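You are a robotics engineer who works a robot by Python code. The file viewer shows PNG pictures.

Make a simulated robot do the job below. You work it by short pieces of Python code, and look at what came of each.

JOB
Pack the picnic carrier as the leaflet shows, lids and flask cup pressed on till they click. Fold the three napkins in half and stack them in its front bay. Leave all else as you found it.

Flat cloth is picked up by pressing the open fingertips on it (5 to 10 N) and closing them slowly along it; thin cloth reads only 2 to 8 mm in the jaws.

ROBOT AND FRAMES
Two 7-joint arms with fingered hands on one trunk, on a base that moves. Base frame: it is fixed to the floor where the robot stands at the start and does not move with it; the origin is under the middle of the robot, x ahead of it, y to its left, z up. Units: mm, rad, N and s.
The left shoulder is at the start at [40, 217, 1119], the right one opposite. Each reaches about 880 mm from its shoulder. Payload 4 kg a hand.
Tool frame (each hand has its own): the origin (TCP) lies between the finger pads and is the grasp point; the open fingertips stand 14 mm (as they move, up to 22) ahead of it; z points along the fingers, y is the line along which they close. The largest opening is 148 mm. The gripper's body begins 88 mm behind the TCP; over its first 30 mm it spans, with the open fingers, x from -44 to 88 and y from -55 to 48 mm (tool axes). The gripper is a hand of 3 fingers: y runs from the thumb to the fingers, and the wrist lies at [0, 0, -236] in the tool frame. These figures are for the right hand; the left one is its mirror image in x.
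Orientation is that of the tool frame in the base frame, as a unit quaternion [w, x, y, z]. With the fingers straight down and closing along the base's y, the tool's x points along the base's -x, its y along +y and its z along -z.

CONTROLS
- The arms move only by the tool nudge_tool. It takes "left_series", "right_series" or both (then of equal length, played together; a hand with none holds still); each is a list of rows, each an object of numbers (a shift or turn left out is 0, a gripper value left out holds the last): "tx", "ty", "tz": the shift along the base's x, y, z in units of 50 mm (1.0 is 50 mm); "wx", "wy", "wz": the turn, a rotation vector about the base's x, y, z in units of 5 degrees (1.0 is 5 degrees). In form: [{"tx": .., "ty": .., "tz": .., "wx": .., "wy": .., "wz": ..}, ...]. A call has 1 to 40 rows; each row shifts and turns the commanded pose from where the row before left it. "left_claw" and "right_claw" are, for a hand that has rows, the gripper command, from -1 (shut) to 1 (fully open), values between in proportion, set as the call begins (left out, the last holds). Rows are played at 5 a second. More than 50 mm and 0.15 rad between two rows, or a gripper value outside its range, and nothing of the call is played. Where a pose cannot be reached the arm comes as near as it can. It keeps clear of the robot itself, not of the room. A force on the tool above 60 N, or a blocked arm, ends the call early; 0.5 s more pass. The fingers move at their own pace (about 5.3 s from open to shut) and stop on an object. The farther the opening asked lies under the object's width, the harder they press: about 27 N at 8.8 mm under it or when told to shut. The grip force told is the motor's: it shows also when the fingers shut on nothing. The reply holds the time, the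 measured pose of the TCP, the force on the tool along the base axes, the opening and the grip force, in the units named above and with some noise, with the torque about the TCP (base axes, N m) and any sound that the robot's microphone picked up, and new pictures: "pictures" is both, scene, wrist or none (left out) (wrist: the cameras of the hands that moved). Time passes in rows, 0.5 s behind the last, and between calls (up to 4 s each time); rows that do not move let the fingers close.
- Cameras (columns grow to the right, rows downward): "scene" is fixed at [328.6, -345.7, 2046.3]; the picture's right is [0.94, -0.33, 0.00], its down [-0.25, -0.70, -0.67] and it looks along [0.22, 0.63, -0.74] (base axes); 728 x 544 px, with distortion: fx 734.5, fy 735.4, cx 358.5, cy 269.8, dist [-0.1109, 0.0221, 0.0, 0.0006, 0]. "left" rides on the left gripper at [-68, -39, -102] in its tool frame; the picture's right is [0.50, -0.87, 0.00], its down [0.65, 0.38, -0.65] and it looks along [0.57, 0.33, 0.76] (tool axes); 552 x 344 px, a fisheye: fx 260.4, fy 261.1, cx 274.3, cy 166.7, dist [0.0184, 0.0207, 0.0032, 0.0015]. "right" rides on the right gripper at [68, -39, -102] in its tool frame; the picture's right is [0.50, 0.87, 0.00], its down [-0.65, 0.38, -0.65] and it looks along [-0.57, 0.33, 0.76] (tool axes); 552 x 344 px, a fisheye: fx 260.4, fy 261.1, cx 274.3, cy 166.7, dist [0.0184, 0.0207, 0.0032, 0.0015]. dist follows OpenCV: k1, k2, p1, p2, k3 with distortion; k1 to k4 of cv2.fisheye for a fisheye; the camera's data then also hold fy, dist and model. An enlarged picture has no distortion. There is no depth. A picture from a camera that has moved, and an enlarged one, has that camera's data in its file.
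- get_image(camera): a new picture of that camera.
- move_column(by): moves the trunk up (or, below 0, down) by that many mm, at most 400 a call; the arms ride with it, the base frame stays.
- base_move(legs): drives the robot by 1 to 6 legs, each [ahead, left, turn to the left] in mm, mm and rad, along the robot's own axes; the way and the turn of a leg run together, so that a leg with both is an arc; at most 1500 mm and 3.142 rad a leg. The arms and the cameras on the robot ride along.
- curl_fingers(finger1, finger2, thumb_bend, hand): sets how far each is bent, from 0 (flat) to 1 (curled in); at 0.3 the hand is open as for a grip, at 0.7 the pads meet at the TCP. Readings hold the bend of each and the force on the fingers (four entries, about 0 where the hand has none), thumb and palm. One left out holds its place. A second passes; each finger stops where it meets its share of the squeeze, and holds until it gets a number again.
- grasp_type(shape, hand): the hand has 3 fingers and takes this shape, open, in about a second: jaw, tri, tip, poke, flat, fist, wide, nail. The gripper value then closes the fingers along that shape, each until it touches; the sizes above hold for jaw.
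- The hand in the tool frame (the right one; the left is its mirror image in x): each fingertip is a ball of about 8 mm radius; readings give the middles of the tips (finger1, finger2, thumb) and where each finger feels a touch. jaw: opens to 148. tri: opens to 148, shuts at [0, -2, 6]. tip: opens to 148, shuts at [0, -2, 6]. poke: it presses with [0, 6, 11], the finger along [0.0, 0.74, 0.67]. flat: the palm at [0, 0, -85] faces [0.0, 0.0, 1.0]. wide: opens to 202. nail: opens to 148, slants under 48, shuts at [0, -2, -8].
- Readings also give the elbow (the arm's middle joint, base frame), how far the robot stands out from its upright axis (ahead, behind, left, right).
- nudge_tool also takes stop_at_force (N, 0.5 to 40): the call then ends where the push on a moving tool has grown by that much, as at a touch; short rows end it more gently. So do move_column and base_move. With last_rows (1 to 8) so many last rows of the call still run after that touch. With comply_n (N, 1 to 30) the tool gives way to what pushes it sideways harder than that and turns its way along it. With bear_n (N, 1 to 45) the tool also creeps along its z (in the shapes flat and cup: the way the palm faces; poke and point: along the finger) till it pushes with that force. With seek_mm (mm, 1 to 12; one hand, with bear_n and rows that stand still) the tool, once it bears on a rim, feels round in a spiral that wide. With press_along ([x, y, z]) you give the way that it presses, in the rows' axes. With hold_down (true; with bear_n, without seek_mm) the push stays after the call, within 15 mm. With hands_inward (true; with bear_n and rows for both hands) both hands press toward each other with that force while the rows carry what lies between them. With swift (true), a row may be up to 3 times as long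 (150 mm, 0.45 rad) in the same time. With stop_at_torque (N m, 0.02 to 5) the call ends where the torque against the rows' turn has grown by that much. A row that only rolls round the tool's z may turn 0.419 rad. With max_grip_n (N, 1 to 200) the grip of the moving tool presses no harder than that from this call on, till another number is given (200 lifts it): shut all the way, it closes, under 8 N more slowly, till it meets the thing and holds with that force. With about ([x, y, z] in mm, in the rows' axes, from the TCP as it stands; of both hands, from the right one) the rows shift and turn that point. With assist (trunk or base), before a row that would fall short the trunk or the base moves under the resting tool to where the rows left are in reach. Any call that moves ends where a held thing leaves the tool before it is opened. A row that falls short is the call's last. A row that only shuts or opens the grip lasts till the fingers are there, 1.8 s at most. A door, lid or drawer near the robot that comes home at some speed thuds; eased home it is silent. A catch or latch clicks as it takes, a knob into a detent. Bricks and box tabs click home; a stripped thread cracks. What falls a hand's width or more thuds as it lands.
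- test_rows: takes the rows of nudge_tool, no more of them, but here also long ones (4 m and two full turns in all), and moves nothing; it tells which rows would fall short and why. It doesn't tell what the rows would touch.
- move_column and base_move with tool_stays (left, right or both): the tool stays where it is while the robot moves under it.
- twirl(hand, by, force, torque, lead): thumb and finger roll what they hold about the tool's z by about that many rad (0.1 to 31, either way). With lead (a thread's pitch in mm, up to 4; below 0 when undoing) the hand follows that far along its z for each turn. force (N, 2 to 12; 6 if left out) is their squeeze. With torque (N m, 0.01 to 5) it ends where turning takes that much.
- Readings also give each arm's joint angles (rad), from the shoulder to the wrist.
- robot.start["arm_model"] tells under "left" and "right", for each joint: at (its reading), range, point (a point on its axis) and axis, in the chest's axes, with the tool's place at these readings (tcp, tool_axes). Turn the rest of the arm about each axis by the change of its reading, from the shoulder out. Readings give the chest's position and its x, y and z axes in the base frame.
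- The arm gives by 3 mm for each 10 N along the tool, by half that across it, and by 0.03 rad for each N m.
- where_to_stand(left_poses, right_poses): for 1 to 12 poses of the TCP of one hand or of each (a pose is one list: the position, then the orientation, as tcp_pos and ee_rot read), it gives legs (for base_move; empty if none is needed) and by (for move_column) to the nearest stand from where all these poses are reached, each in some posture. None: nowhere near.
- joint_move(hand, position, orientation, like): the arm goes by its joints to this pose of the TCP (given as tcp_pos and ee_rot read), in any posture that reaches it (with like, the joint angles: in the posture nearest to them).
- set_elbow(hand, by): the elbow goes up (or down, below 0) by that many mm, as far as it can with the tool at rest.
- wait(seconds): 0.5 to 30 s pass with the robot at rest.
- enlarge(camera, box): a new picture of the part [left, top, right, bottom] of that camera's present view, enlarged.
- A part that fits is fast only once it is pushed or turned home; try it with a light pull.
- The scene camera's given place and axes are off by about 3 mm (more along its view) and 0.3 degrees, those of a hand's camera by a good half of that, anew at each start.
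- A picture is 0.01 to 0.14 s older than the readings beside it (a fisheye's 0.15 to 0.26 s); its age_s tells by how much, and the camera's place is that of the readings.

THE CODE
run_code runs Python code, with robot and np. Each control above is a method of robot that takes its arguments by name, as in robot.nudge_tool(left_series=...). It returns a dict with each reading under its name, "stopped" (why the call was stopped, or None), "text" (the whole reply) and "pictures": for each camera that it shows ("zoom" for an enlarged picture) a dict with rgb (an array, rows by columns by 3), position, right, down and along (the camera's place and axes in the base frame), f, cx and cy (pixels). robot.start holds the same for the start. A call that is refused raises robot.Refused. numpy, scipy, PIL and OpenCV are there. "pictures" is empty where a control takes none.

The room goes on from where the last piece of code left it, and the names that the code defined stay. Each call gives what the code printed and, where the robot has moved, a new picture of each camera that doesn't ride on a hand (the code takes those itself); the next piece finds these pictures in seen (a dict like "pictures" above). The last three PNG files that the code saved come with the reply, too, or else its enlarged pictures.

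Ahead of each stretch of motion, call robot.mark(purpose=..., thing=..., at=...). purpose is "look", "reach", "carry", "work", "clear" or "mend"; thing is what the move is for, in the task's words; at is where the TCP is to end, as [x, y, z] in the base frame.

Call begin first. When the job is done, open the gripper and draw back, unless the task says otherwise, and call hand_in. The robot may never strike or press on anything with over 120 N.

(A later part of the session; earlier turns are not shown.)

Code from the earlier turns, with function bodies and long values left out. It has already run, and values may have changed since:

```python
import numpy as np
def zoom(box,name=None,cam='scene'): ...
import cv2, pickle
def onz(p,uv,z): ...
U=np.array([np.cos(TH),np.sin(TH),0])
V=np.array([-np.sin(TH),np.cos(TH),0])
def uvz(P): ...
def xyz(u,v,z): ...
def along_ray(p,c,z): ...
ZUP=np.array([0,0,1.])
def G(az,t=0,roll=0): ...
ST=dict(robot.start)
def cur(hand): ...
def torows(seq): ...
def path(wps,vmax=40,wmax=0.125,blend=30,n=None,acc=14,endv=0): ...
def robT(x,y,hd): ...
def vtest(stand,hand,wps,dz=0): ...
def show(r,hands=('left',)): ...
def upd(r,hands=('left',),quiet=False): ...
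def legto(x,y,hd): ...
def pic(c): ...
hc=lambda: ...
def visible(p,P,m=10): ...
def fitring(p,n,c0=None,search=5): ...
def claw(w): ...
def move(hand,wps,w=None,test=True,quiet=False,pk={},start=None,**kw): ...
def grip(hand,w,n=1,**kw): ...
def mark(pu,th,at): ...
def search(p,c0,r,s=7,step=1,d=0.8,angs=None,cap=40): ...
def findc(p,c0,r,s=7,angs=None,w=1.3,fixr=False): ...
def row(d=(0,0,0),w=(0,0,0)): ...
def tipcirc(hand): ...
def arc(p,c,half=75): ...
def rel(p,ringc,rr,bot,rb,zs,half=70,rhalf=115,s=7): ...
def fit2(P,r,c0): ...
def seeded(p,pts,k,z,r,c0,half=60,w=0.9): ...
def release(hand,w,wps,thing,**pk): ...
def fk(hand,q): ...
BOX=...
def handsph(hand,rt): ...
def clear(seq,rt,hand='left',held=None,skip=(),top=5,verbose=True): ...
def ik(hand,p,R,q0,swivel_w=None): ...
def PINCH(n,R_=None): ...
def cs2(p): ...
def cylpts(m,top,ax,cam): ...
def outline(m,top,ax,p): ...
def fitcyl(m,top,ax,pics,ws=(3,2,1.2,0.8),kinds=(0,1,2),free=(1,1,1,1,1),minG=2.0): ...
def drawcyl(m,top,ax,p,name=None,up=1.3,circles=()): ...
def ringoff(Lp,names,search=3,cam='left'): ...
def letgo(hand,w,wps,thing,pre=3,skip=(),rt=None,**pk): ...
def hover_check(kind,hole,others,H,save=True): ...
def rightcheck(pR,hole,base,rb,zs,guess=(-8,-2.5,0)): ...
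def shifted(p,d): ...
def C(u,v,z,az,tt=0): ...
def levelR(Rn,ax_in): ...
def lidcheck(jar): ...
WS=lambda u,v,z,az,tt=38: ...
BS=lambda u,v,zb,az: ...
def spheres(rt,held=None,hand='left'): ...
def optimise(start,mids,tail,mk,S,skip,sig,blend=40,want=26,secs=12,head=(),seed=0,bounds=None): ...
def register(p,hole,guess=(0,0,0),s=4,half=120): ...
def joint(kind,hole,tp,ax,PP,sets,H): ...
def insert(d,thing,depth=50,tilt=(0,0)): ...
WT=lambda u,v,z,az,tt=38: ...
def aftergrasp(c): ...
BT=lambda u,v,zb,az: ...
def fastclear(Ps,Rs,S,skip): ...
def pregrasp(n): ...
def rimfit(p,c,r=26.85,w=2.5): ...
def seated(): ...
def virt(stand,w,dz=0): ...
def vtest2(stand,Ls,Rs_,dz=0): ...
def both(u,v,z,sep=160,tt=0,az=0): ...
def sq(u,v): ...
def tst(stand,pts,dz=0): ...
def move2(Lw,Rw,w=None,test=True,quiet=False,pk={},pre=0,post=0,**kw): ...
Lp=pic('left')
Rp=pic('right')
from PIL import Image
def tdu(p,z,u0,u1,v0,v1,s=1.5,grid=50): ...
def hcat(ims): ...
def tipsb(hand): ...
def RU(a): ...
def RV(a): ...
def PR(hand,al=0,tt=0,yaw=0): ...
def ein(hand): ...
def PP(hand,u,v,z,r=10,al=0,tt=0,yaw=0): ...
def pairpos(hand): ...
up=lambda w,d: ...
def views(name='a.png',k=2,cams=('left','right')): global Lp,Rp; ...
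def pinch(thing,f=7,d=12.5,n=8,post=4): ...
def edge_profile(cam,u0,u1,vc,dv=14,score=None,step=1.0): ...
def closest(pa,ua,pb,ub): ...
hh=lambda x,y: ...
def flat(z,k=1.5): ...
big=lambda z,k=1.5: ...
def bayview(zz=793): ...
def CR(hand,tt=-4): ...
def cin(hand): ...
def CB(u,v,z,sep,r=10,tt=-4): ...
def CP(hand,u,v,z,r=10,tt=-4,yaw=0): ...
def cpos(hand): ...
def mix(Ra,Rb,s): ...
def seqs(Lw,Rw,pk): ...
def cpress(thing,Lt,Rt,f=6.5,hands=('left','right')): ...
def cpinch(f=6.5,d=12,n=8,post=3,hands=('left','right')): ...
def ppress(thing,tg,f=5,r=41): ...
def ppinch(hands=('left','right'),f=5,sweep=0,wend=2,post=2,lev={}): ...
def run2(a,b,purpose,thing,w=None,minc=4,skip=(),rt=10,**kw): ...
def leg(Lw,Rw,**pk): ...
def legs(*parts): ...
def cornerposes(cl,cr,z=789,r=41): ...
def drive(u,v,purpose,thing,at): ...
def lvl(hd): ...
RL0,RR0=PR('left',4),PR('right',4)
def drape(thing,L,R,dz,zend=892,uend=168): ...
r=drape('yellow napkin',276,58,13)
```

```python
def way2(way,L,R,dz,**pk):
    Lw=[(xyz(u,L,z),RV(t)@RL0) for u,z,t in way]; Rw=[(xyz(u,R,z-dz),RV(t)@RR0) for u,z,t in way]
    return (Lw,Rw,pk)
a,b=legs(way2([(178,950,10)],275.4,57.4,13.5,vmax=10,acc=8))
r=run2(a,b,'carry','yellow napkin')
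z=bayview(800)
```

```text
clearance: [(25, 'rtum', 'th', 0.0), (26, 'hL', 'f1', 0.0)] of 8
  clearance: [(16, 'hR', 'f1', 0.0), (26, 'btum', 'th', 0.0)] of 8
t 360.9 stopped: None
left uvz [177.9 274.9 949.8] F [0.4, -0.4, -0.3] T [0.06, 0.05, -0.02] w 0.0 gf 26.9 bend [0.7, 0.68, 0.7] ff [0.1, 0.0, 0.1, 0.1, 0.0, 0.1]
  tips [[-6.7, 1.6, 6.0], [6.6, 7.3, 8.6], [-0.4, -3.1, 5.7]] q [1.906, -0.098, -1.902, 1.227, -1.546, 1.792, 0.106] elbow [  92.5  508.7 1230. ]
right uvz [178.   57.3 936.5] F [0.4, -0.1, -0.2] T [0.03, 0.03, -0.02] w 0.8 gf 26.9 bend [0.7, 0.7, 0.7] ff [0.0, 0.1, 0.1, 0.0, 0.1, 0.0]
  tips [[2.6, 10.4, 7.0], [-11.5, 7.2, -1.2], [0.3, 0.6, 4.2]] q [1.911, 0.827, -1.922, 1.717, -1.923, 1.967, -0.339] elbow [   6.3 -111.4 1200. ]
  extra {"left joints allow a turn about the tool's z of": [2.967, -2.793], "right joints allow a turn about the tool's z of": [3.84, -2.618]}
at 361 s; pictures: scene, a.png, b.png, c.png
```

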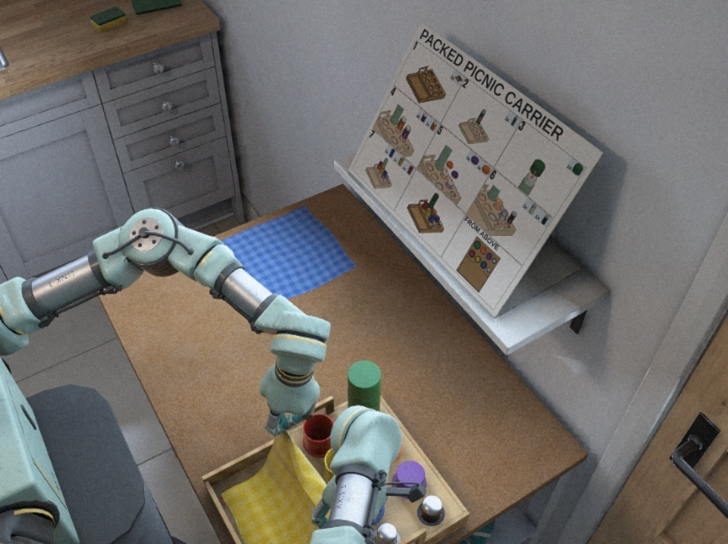

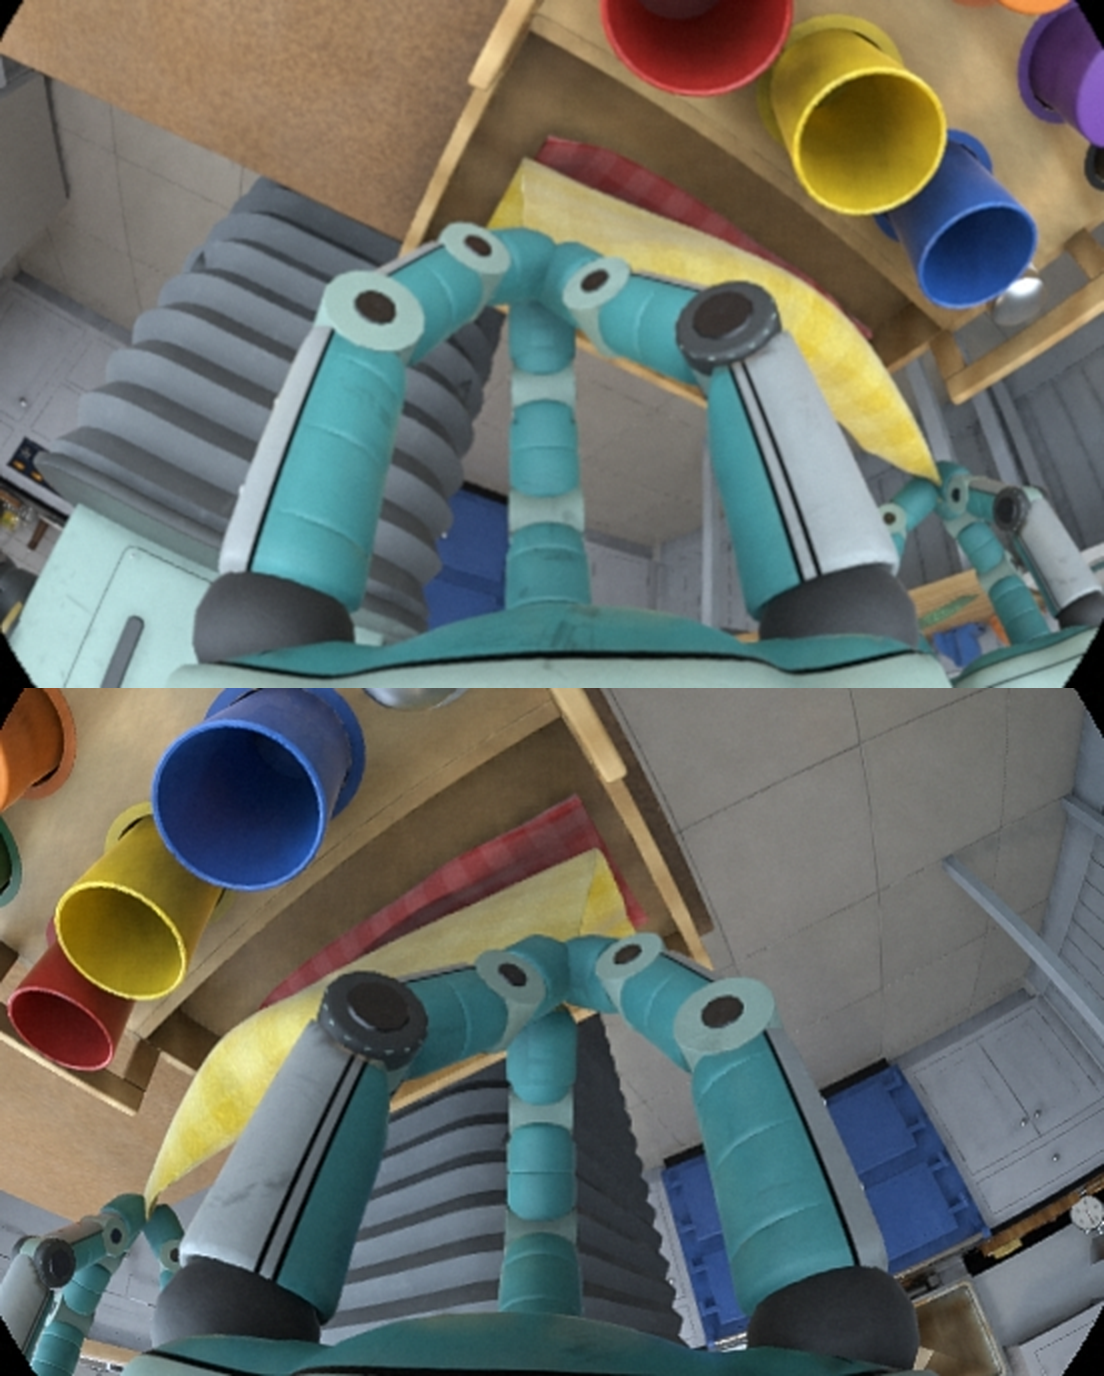

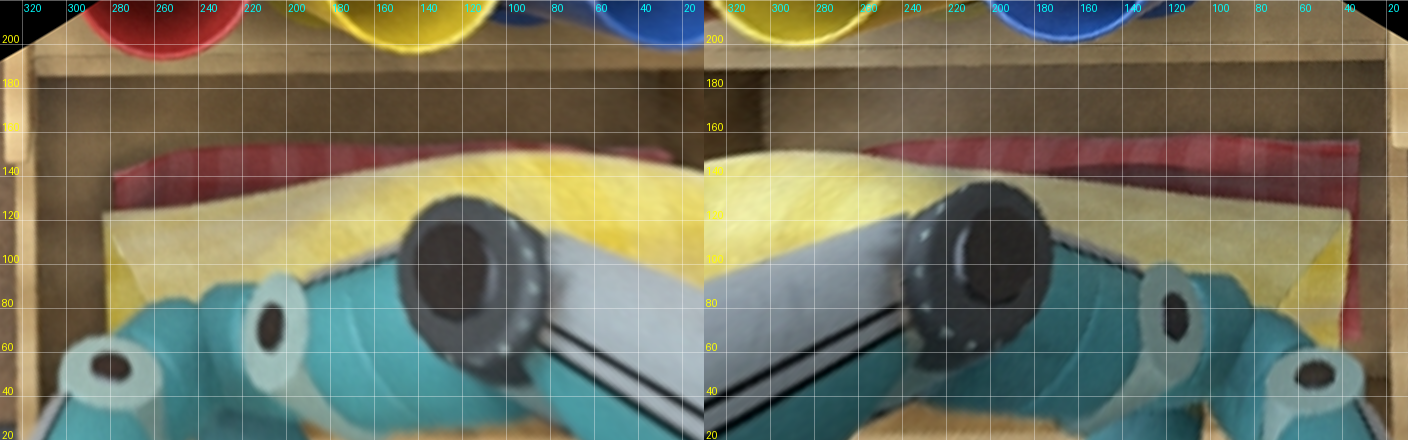

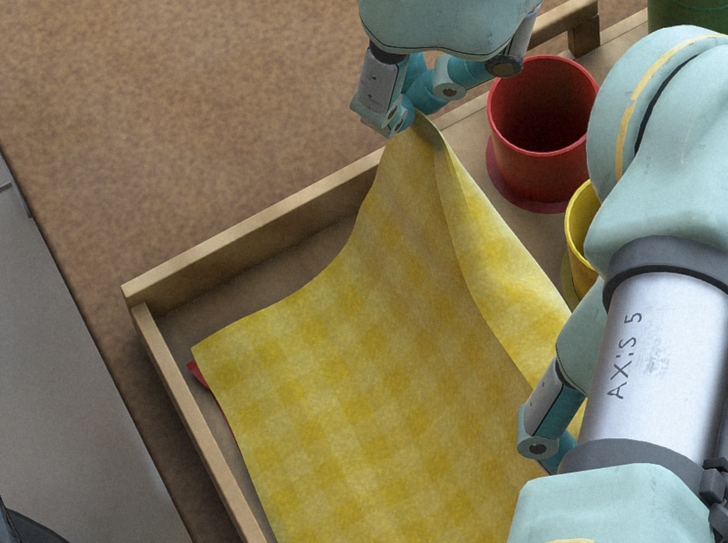

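```python
zl=zoom([380,150,552,280],'a.png','left'); zr=zoom([0,150,172,280],'b.png','right')
z=zoom([190,400,350,544],'c.png')
```

```text
at 361 s; pictures: a.png, b.png, c.png
```

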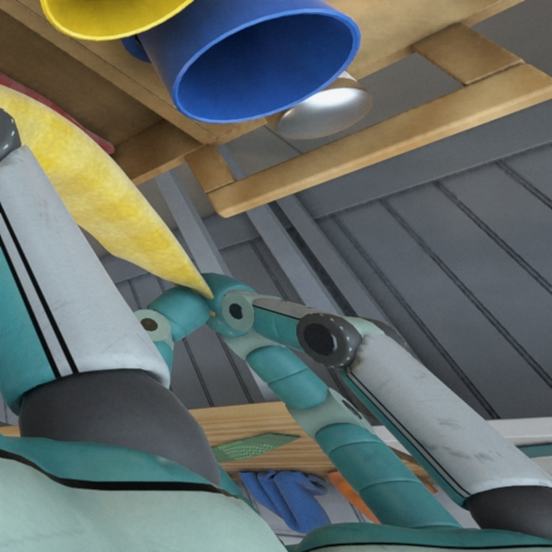

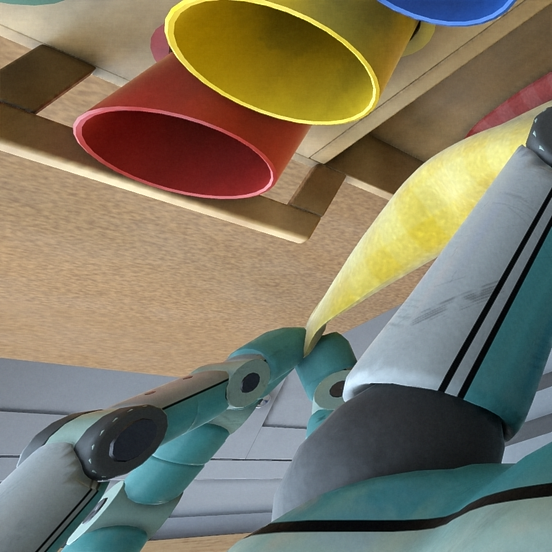

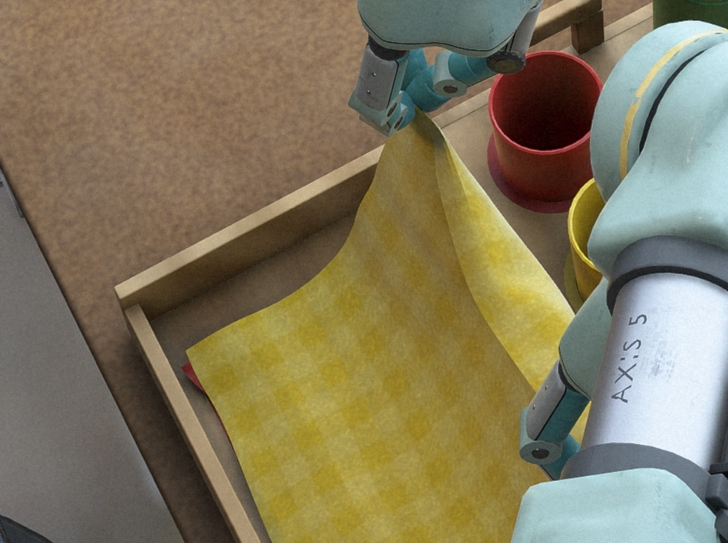

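```python
hcat([tdu(z,797,0,220,130,340,3,20),tdu(z,810,0,220,130,340,3,20)]).save('b.png')
for hd in ('left','right'): print(hd,np.round(uvz(tipsb(hd)),1).tolist())
print(np.round(uvz(np.array(Lp['position'])),1),np.round(uvz(np.array(Rp['position'])),1),np.round(uvz(np.array(z['position'])),1))
print(BOX)
```

```text
left [[178.9, 281.9, 944.0], [166.9, 273.4, 942.9], [179.7, 274.1, 943.6]]
right [[169.3, 49.4, 931.4], [166.3, 63.8, 939.3], [176.9, 56.5, 932.5]]
[ 262.9  305.3 1041.8] [ 262.7   25.4 1027.6] [ -44.6 -343.6 2046.3]
{'shelf': ([478, 95, 1126], [730, 618, 1400]), 'wall': ([715, -900, 0], [800, 1500, 2000]), 'table': ([0, 0, 700], [680, 922, 779]), 'deck': ([196, 14, 779], [398, 322, 829]), 'hL': ([178, 313, 829], [308, 324, 865]), 'hR': ([178, 15, 829], [308, 25, 865]), 'wF': ([26, 14, 779], [40, 322, 829]), 'wL': ([26, 310, 779], [196, 322, 829]), 'wR': ([26, 14, 779], [196, 24, 829]), 'floor': ([26, 14, 779], [196, 322, 790]), 'brk1': ([695, 135, 1000], [730, 185, 1130]), 'brk2': ([695, 520, 1000], [730, 580, 1130])}
at 361 s; pictures: b.png
```

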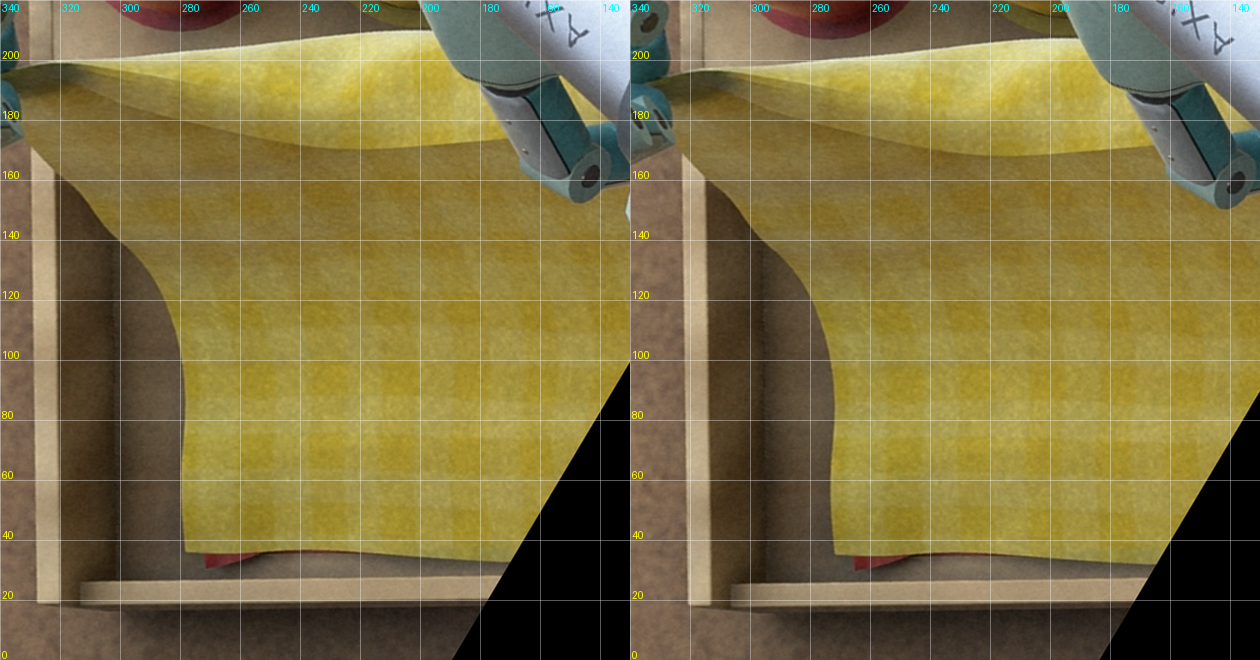

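```python
def wayLR(L,R,**pk):
    return ([(xyz(u,v,z),RV(t)@RL0) for u,v,z,t in L],[(xyz(u,v,z),RV(t)@RR0) for u,v,z,t in R],pk)
a,b=legs(wayLR([(174,277.5,912,10),(148,278.5,890,10)],[(175,52,898.5,10),(152,50,878,10)],vmax=12,acc=8,blend=20))
r=run2(a,b,'work','yellow napkin')
z=bayview(805)
```

```text
clearance: [(33, 'hL', 'f1', 6.7), (36, 'rtum', 'th', 5.3)] of 8
  clearance: [(20, 'hR', 'f1', 6.3), (37, 'btum', 'th', 8.0)] of 8
t 363.1 stopped: None
left uvz [148.  279.6 890.1] F [0.5, -0.3, -0.1] T [-0.01, 0.04, 0.01] w 0.0 gf 27.3 bend [0.7, 0.68, 0.7] ff [0.0, 0.0, 0.0, 0.1, 0.0, 0.1]
  tips [[-6.7, 1.6, 6.0], [6.6, 7.3, 8.6], [-0.4, -3.1, 5.7]] q [1.812, -0.054, -1.908, 1.417, -1.607, 1.642, 0.321] elbow [ 103.7  523.8 1198. ]
right uvz [152.   50.1 878. ] F [0.4, 0.0, 0.5] T [0.04, 0.03, -0.01] w 0.8 gf 27.1 bend [0.7, 0.7, 0.7] ff [0.0, 0.0, 0.0, 0.0, 0.0, 0.1]
  tips [[2.6, 10.4, 7.0], [-11.5, 7.2, -1.2], [0.3, 0.6, 4.2]] q [1.798, 0.894, -1.923, 1.843, -1.984, 1.855, -0.209] elbow [  -2.1 -128.1 1167. ]
  extra {"left joints allow a turn about the tool's z of": [3.316, -2.618], "right joints allow a turn about the tool's z of": [3.665, -2.793]}
at 363 s; pictures: scene, a.png, b.png, c.png
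```

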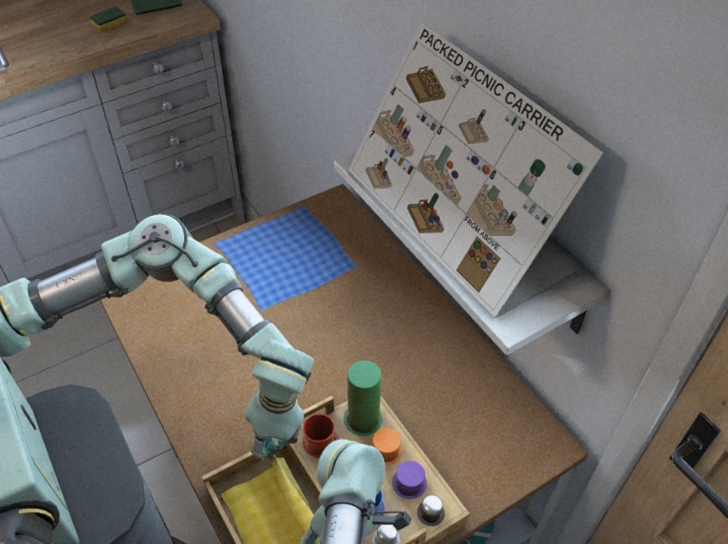

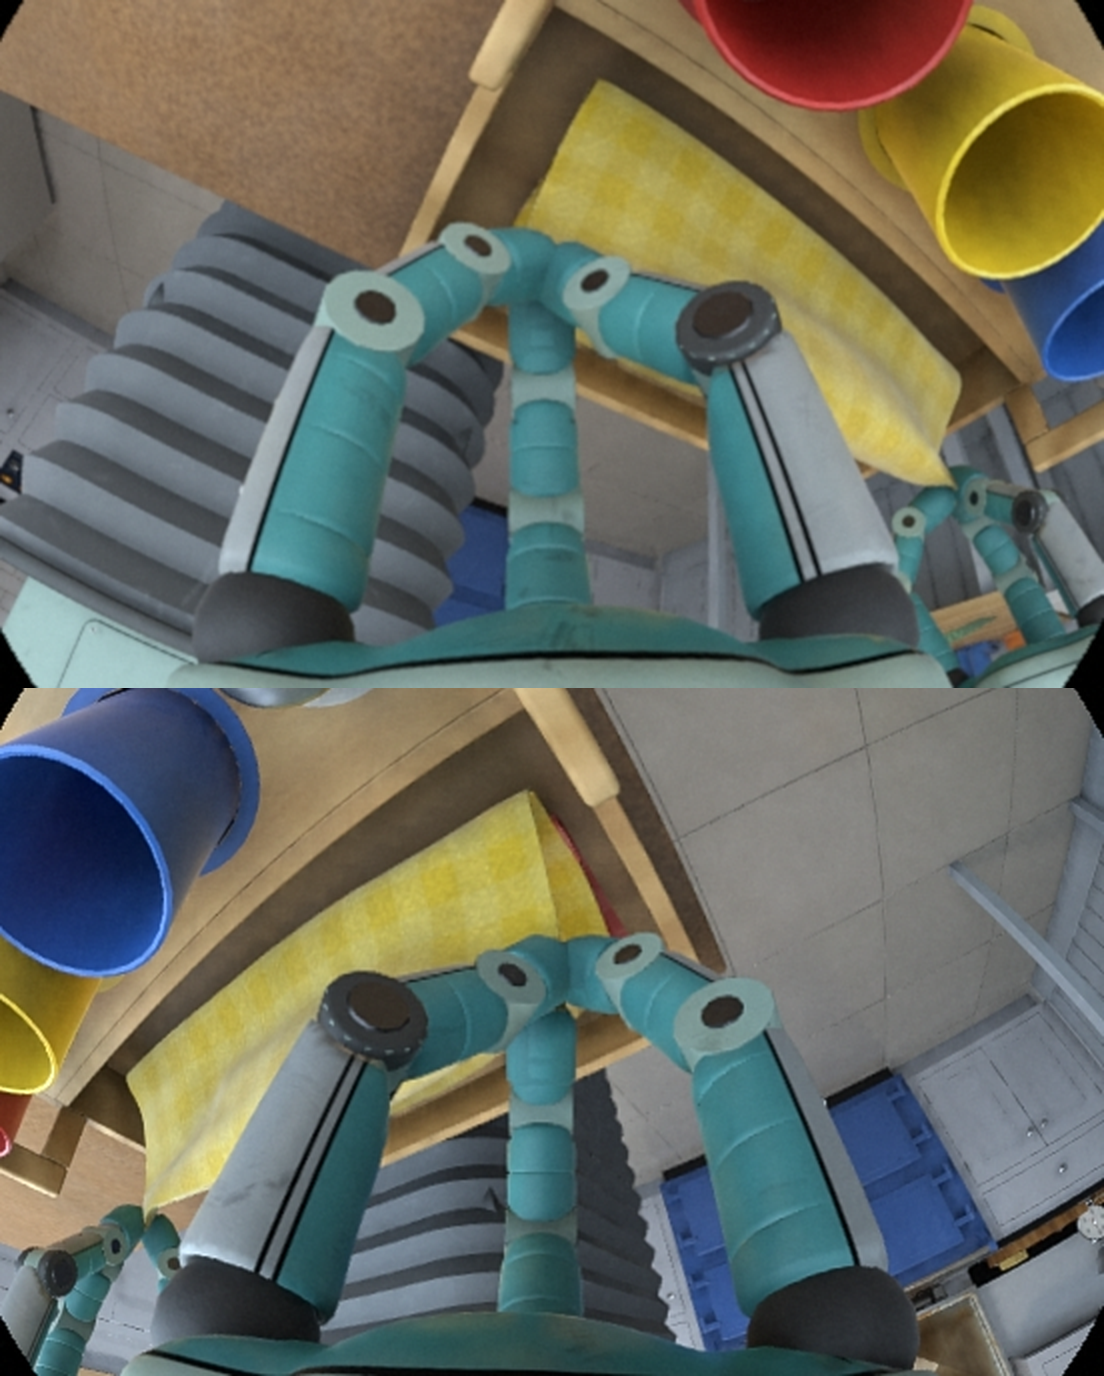

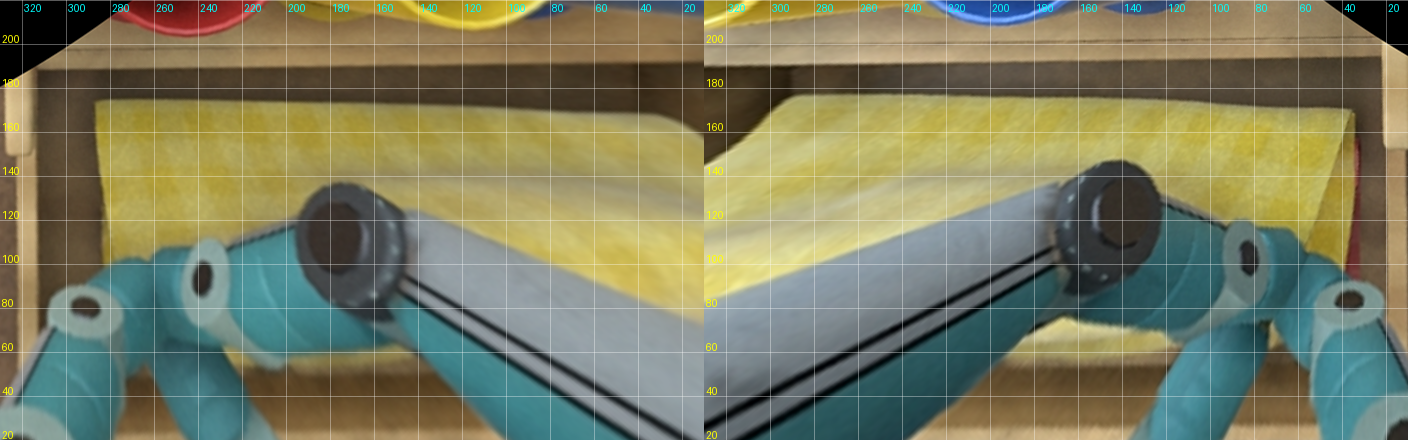

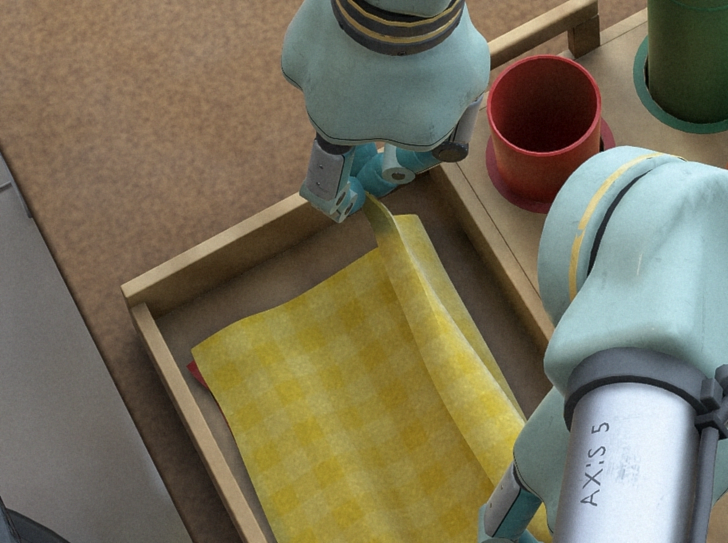

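```python
def enh(im,lo=1,hi=99.5):
    a=np.array(im).astype(float); g=a[...,2]-0.0*a[...,0]
    g=cv2.GaussianBlur(g,(0,0),1.2); m=cv2.GaussianBlur(g,(0,0),22)
    return Image.fromarray(np.clip(128+(g-m)*6,0,255).astype(np.uint8)).convert('RGB')
zr=zoom([20,160,140,290],None,'right'); zl=zoom([400,150,520,280],None,'left')
hcat([Image.fromarray(zr['rgb']),Image.fromarray(zl['rgb'])]).save('a.png')
hcat([enh(zr['rgb']),enh(zl['rgb'])]).save('b.png')
z=zoom([205,440,325,544])
t=tdu(z,803,20,200,140,320,4,20); hcat([t,enh(tdu(z,803,20,200,140,320,4,0))]).save('c.png')
```

```text
at 363 s; pictures: a.png, b.png, c.png
```

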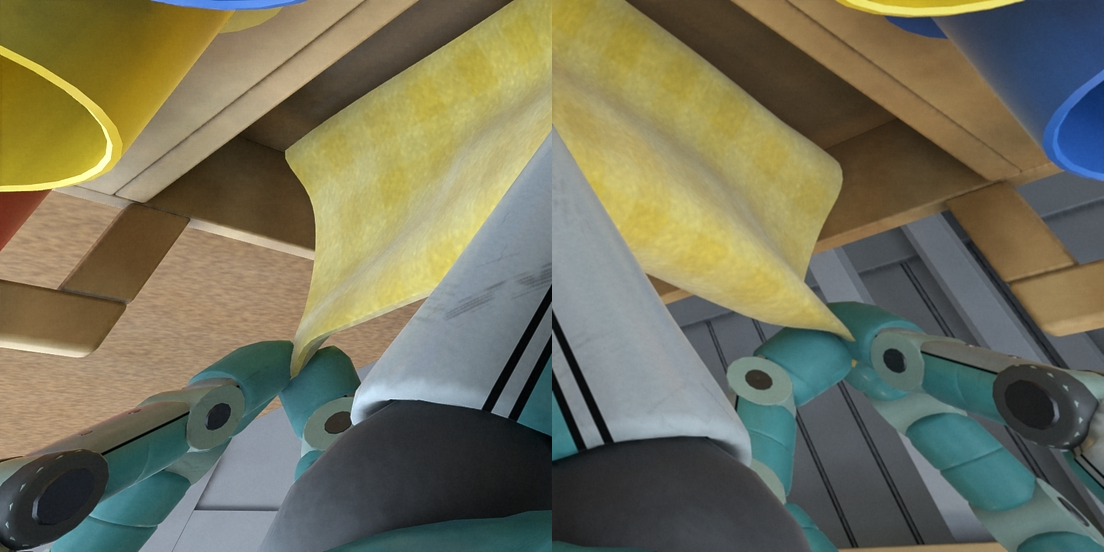

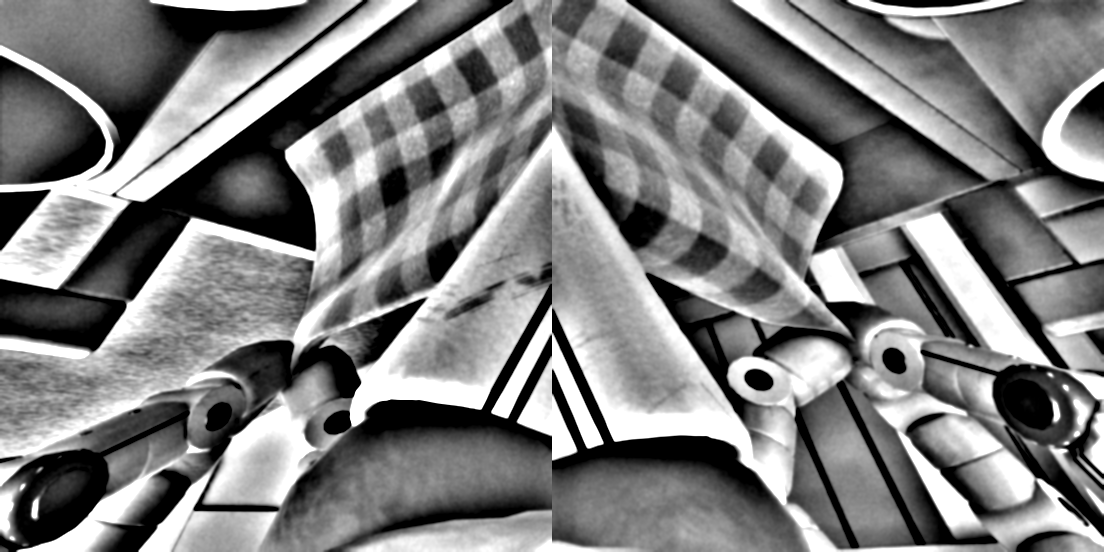

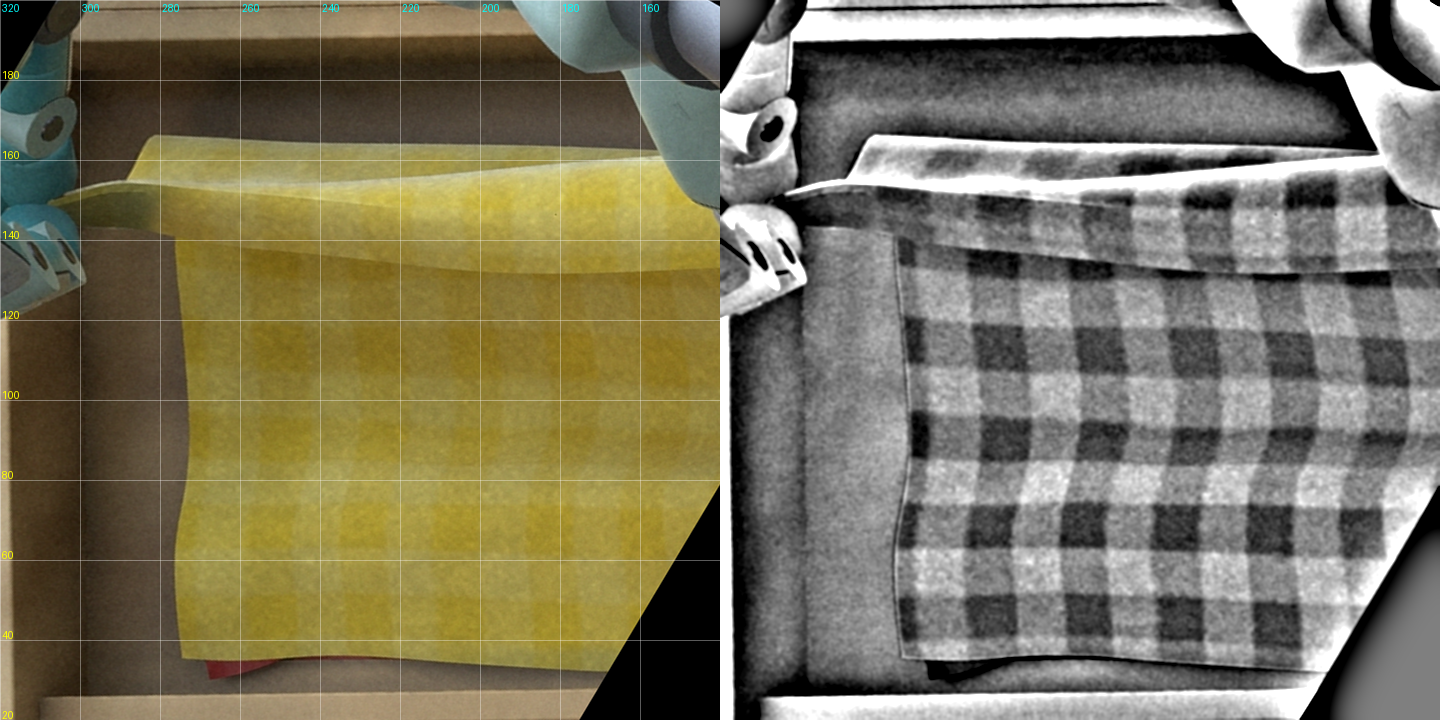

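```python
for t in (10,4,-2):
    for (ul,zl_),(ur,zr_) in (((65,834),(81,828)),((65,826),(81,820))):
        print(t,ul,zl_,ur,zr_)
        for rt in (10,22):
            a=[(xyz(ul,280,zl_),RV(t)@RL0)]*2; b=[(xyz(ur,50,zr_)+2*V,RV(t)@RR0)]*2
            print('   ',rt,clear(a,rt,'left',verbose=False)[:2],clear(b,rt,'right',verbose=False)[:2])
```

```text
10 65 834 81 828
    10 [(4, 'wF', 'f2', 0.0), (6, 'wL', 'f1', 1.0)] [(1, 'wR', 'f1', 0.0), (16, 'wF', 'f2', 0.0)]
    22 [(-5, 'wF', 'f2', 0.0), (-4, 'wL', 'f1', 0.0)] [(-6, 'wR', 'f1', 1.0), (8, 'wF', 'f2', 0.0)]
10 65 826 81 820
    10 [(1, 'wF', 'f2', 1.0), (2, 'wL', 'f1', 1.0)] [(-3, 'wR', 'f1', 1.0), (13, 'wF', 'f2', 0.0)]
    22 [(-7, 'wF', 'f2', 0.0), (-7, 'wL', 'f1', 1.0)] [(-10, 'wR', 'f1', 0.0), (6, 'wF', 'f2', 0.0)]
4 65 834 81 828
    10 [(3, 'wF', 'f2', 0.0), (6, 'wL', 'f1', 1.0)] [(2, 'wR', 'f1', 1.0), (14, 'wF', 'f2', 0.0)]
    22 [(-6, 'wF', 'f2', 0.0), (-4, 'wL', 'f1', 0.0)] [(-6, 'wR', 'f1', 1.0), (7, 'wF', 'f2', 0.0)]
4 65 826 81 820
    10 [(0, 'wF', 'f2', 1.0), (2, 'wL', 'f1', 0.0)] [(-3, 'wR', 'f1', 0.0), (11, 'wF', 'f2', 1.0)]
    22 [(-9, 'wF', 'f2', 0.0), (-7, 'wL', 'f1', 1.0)] [(-10, 'wR', 'f1', 0.0), (4, 'wF', 'f2', 0.0)]
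-2 65 834 81 828
    10 [(2, 'wF', 'f2', 0.0), (6, 'wL', 'f1', 1.0)] [(2, 'wR', 'f1', 1.0), (12, 'wF', 'f2', 0.0)]
    22 [(-5, 'wF', 'f2', 1.0), (-4, 'wL', 'f1', 0.0)] [(-6, 'wR', 'f1', 1.0), (5, 'wF', 'f2', 1.0)]
-2 65 826 81 820
    10 [(-2, 'wF', 'f2', 1.0), (2, 'wL', 'f1', 0.0)] [(-3, 'wR', 'f1', 0.0), (8, 'wF', 'f2', 0.0)]
    22 [(-9, 'wF', 'f2', 1.0), (-7, 'wL', 'f1', 1.0)] [(-10, 'wR', 'f1', 0.0), (1, 'wF', 'f2', 0.0)]
at 363 s; pictures: none, as the robot has not moved
```

```python
a,b=legs(wayLR([(115,280,866,10),(86,279.5,848,10),(66,278.5,838,10)],[(122,49.5,856,10),(97,50.5,842,10),(80,52,835,10)],vmax=12,acc=8,blend=15))
r=run2(a,b,'work','yellow napkin')
z=bayview(808)
```

```text
clearance: [(6, 'wF', 'f2', 10.0), (9, 'wL', 'f1', 10.0)] of 10
  clearance: [(6, 'wR', 'f1', 10.0), (18, 'wF', 'f2', 10.0)] of 10
t 365.6 stopped: None
left uvz [ 65.9 278.1 838.3] F [0.4, -0.4, -0.1] T [0.03, 0.03, 0.0] w 0.0 gf 26.8 bend [0.7, 0.68, 0.7] ff [0.0, 0.1, 0.0, 0.1, 0.1, 0.0]
  tips [[-6.7, 1.6, 6.0], [6.6, 7.3, 8.6], [-0.4, -3.1, 5.7]] q [1.728, -0.049, -1.904, 1.71, -1.702, 1.504, 0.679] elbow [ 109.1  525.8 1166. ]
right uvz [ 80.1  51.3 834.9] F [0.7, -0.2, 0.4] T [0.07, 0.08, -0.02] w 0.8 gf 27.2 bend [0.7, 0.7, 0.7] ff [0.1, 0.0, 0.1, 0.0, 0.0, 0.1]
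  tips [[2.6, 10.4, 7.0], [-11.5, 7.2, -1.2], [0.3, 0.6, 4.2]] q [1.731, 1.005, -1.962, 2.11, -2.046, 1.754, 0.005] elbow [ -31.  -154.9 1143. ]
  extra {"left joints allow a turn about the tool's z of": [3.665, -2.967], "right joints allow a turn about the tool's z of": [3.665, -3.142]}
at 366 s; pictures: scene, a.png, b.png, c.png
```

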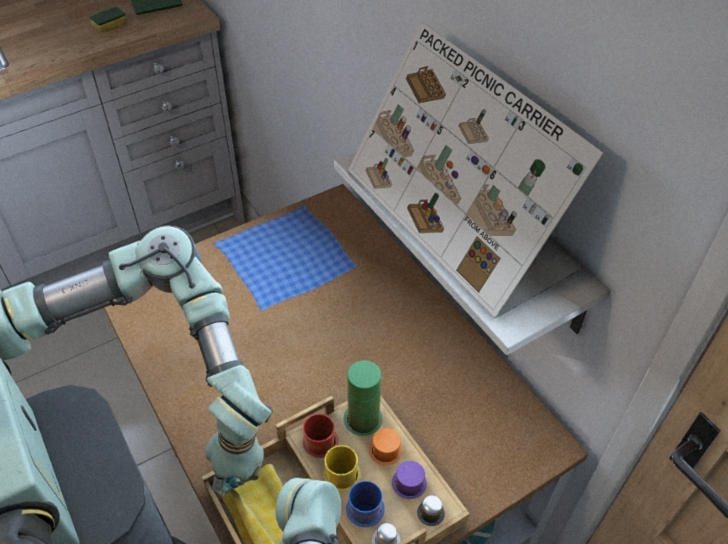

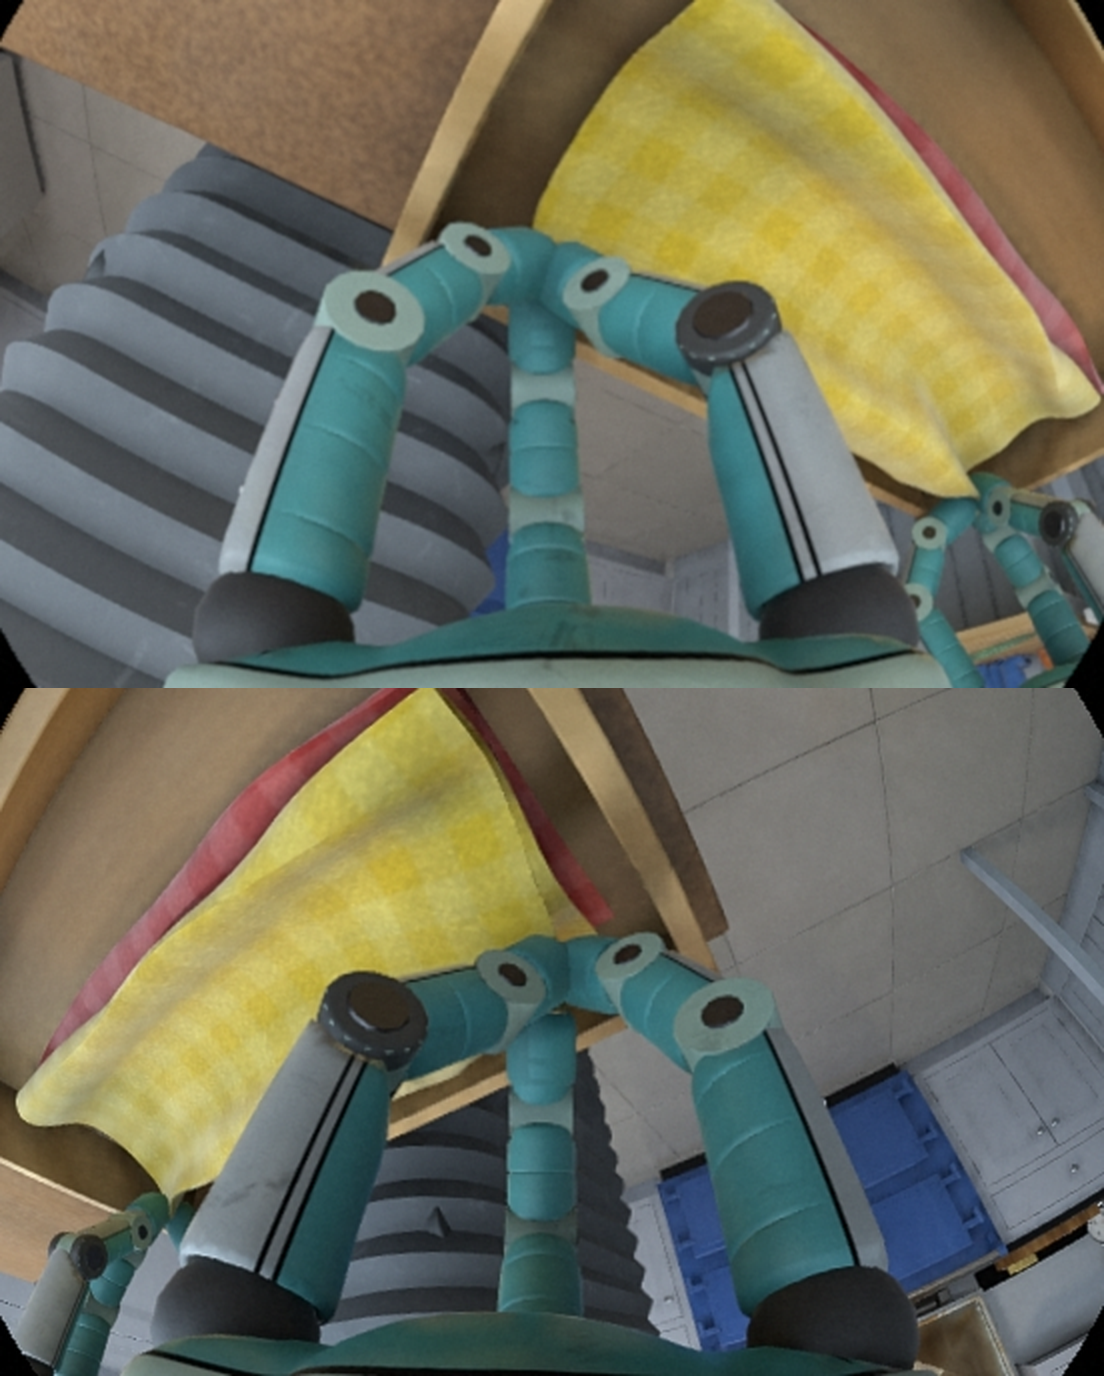

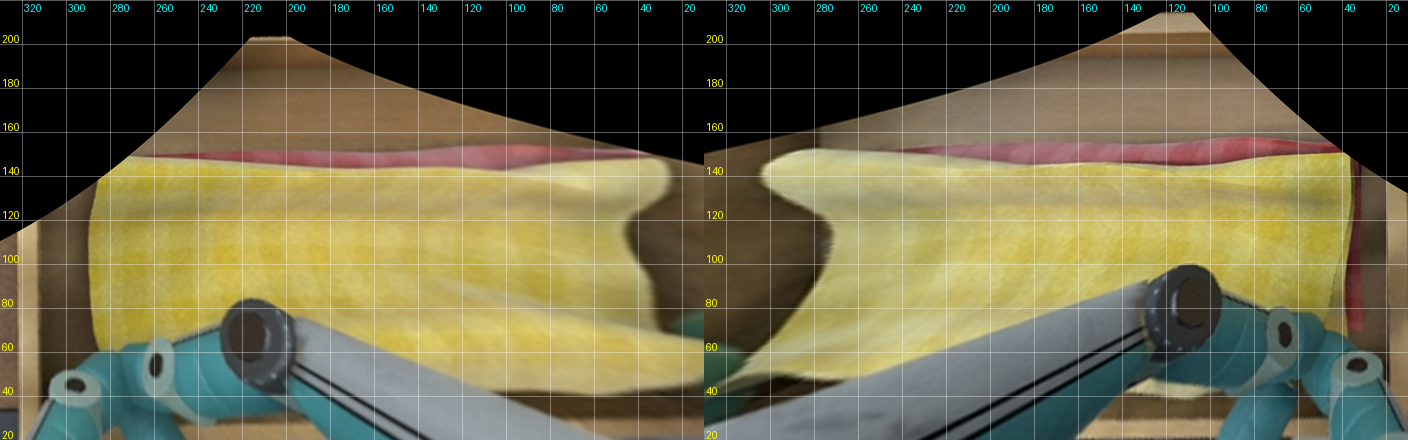

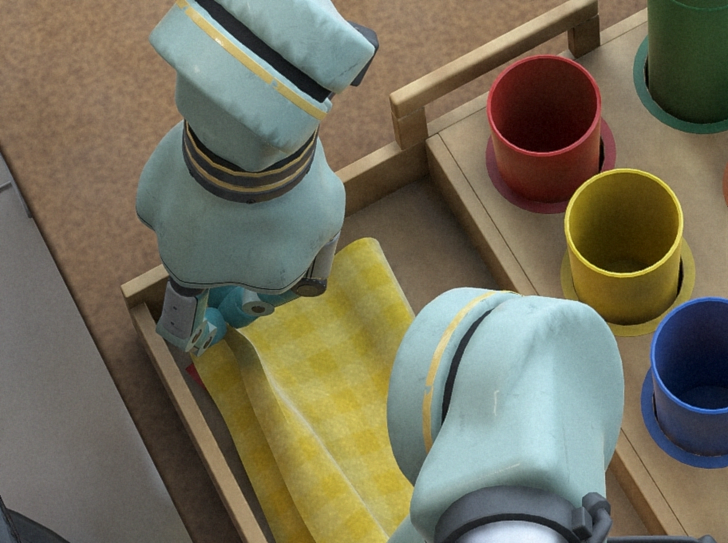

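```python
def release(thing,dl=(2,-3),dr=(0,6),zs=(4,5,6,8,12,16,18,12,6),w=30):
    fr=[0.35,0.35,0.3]+[0]*(len(zs)-3)
    ra=[row(ZUP*s+(U*dl[0]+V*dl[1])*f) for s,f in zip(zs,fr)]
    rb=[row(ZUP*s+(U*dr[0]+V*dr[1])*f) for s,f in zip(zs,fr)]
    mark('clear',thing,cur('left')[0]+ZUP*sum(zs))
    return upd(robot.nudge_tool(left_series=ra,right_series=rb,left_claw=claw(w),right_claw=claw(w)),('left','right'))
r=release('yellow napkin')
z=bayview(808)
```

```text
t 368.0 stopped: None
left uvz [ 67.4 275.1 925.1] F [0.2, -0.4, 0.0] T [0.05, 0.01, -0.01] w 30.8 gf 0.0 bend [0.62, 0.62, 0.62] ff [0.0, 0.1, 0.1, 0.0, 0.0, 0.0]
  tips [[-19.8, 12.0, 6.6], [19.8, 11.6, 6.4], [-0.2, -23.0, 6.0]] q [1.883, -0.031, -1.801, 1.7, -1.587, 1.632, 0.59] elbow [  97.2  532.3 1224. ]
right uvz [ 79.6  57.4 921.9] F [0.4, -0.1, 0.0] T [0.03, 0.06, -0.01] w 30.5 gf 0.0 bend [0.62, 0.62, 0.61] ff [0.1, 0.0, 0.0, 0.0, 0.0, 0.1]
  tips [[19.5, 12.1, 6.2], [-19.8, 11.2, 6.0], [0.6, -23.3, 6.6]] q [1.925, 1.002, -1.902, 2.122, -1.939, 1.946, -0.086] elbow [ -38.8 -153.4 1186. ]
  extra {"left joints allow a turn about the tool's z of": [3.491, -2.443], "right joints allow a turn about the tool's z of": [3.665, -2.967]}
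at 368 s; pictures: scene, a.png, b.png, c.png
```

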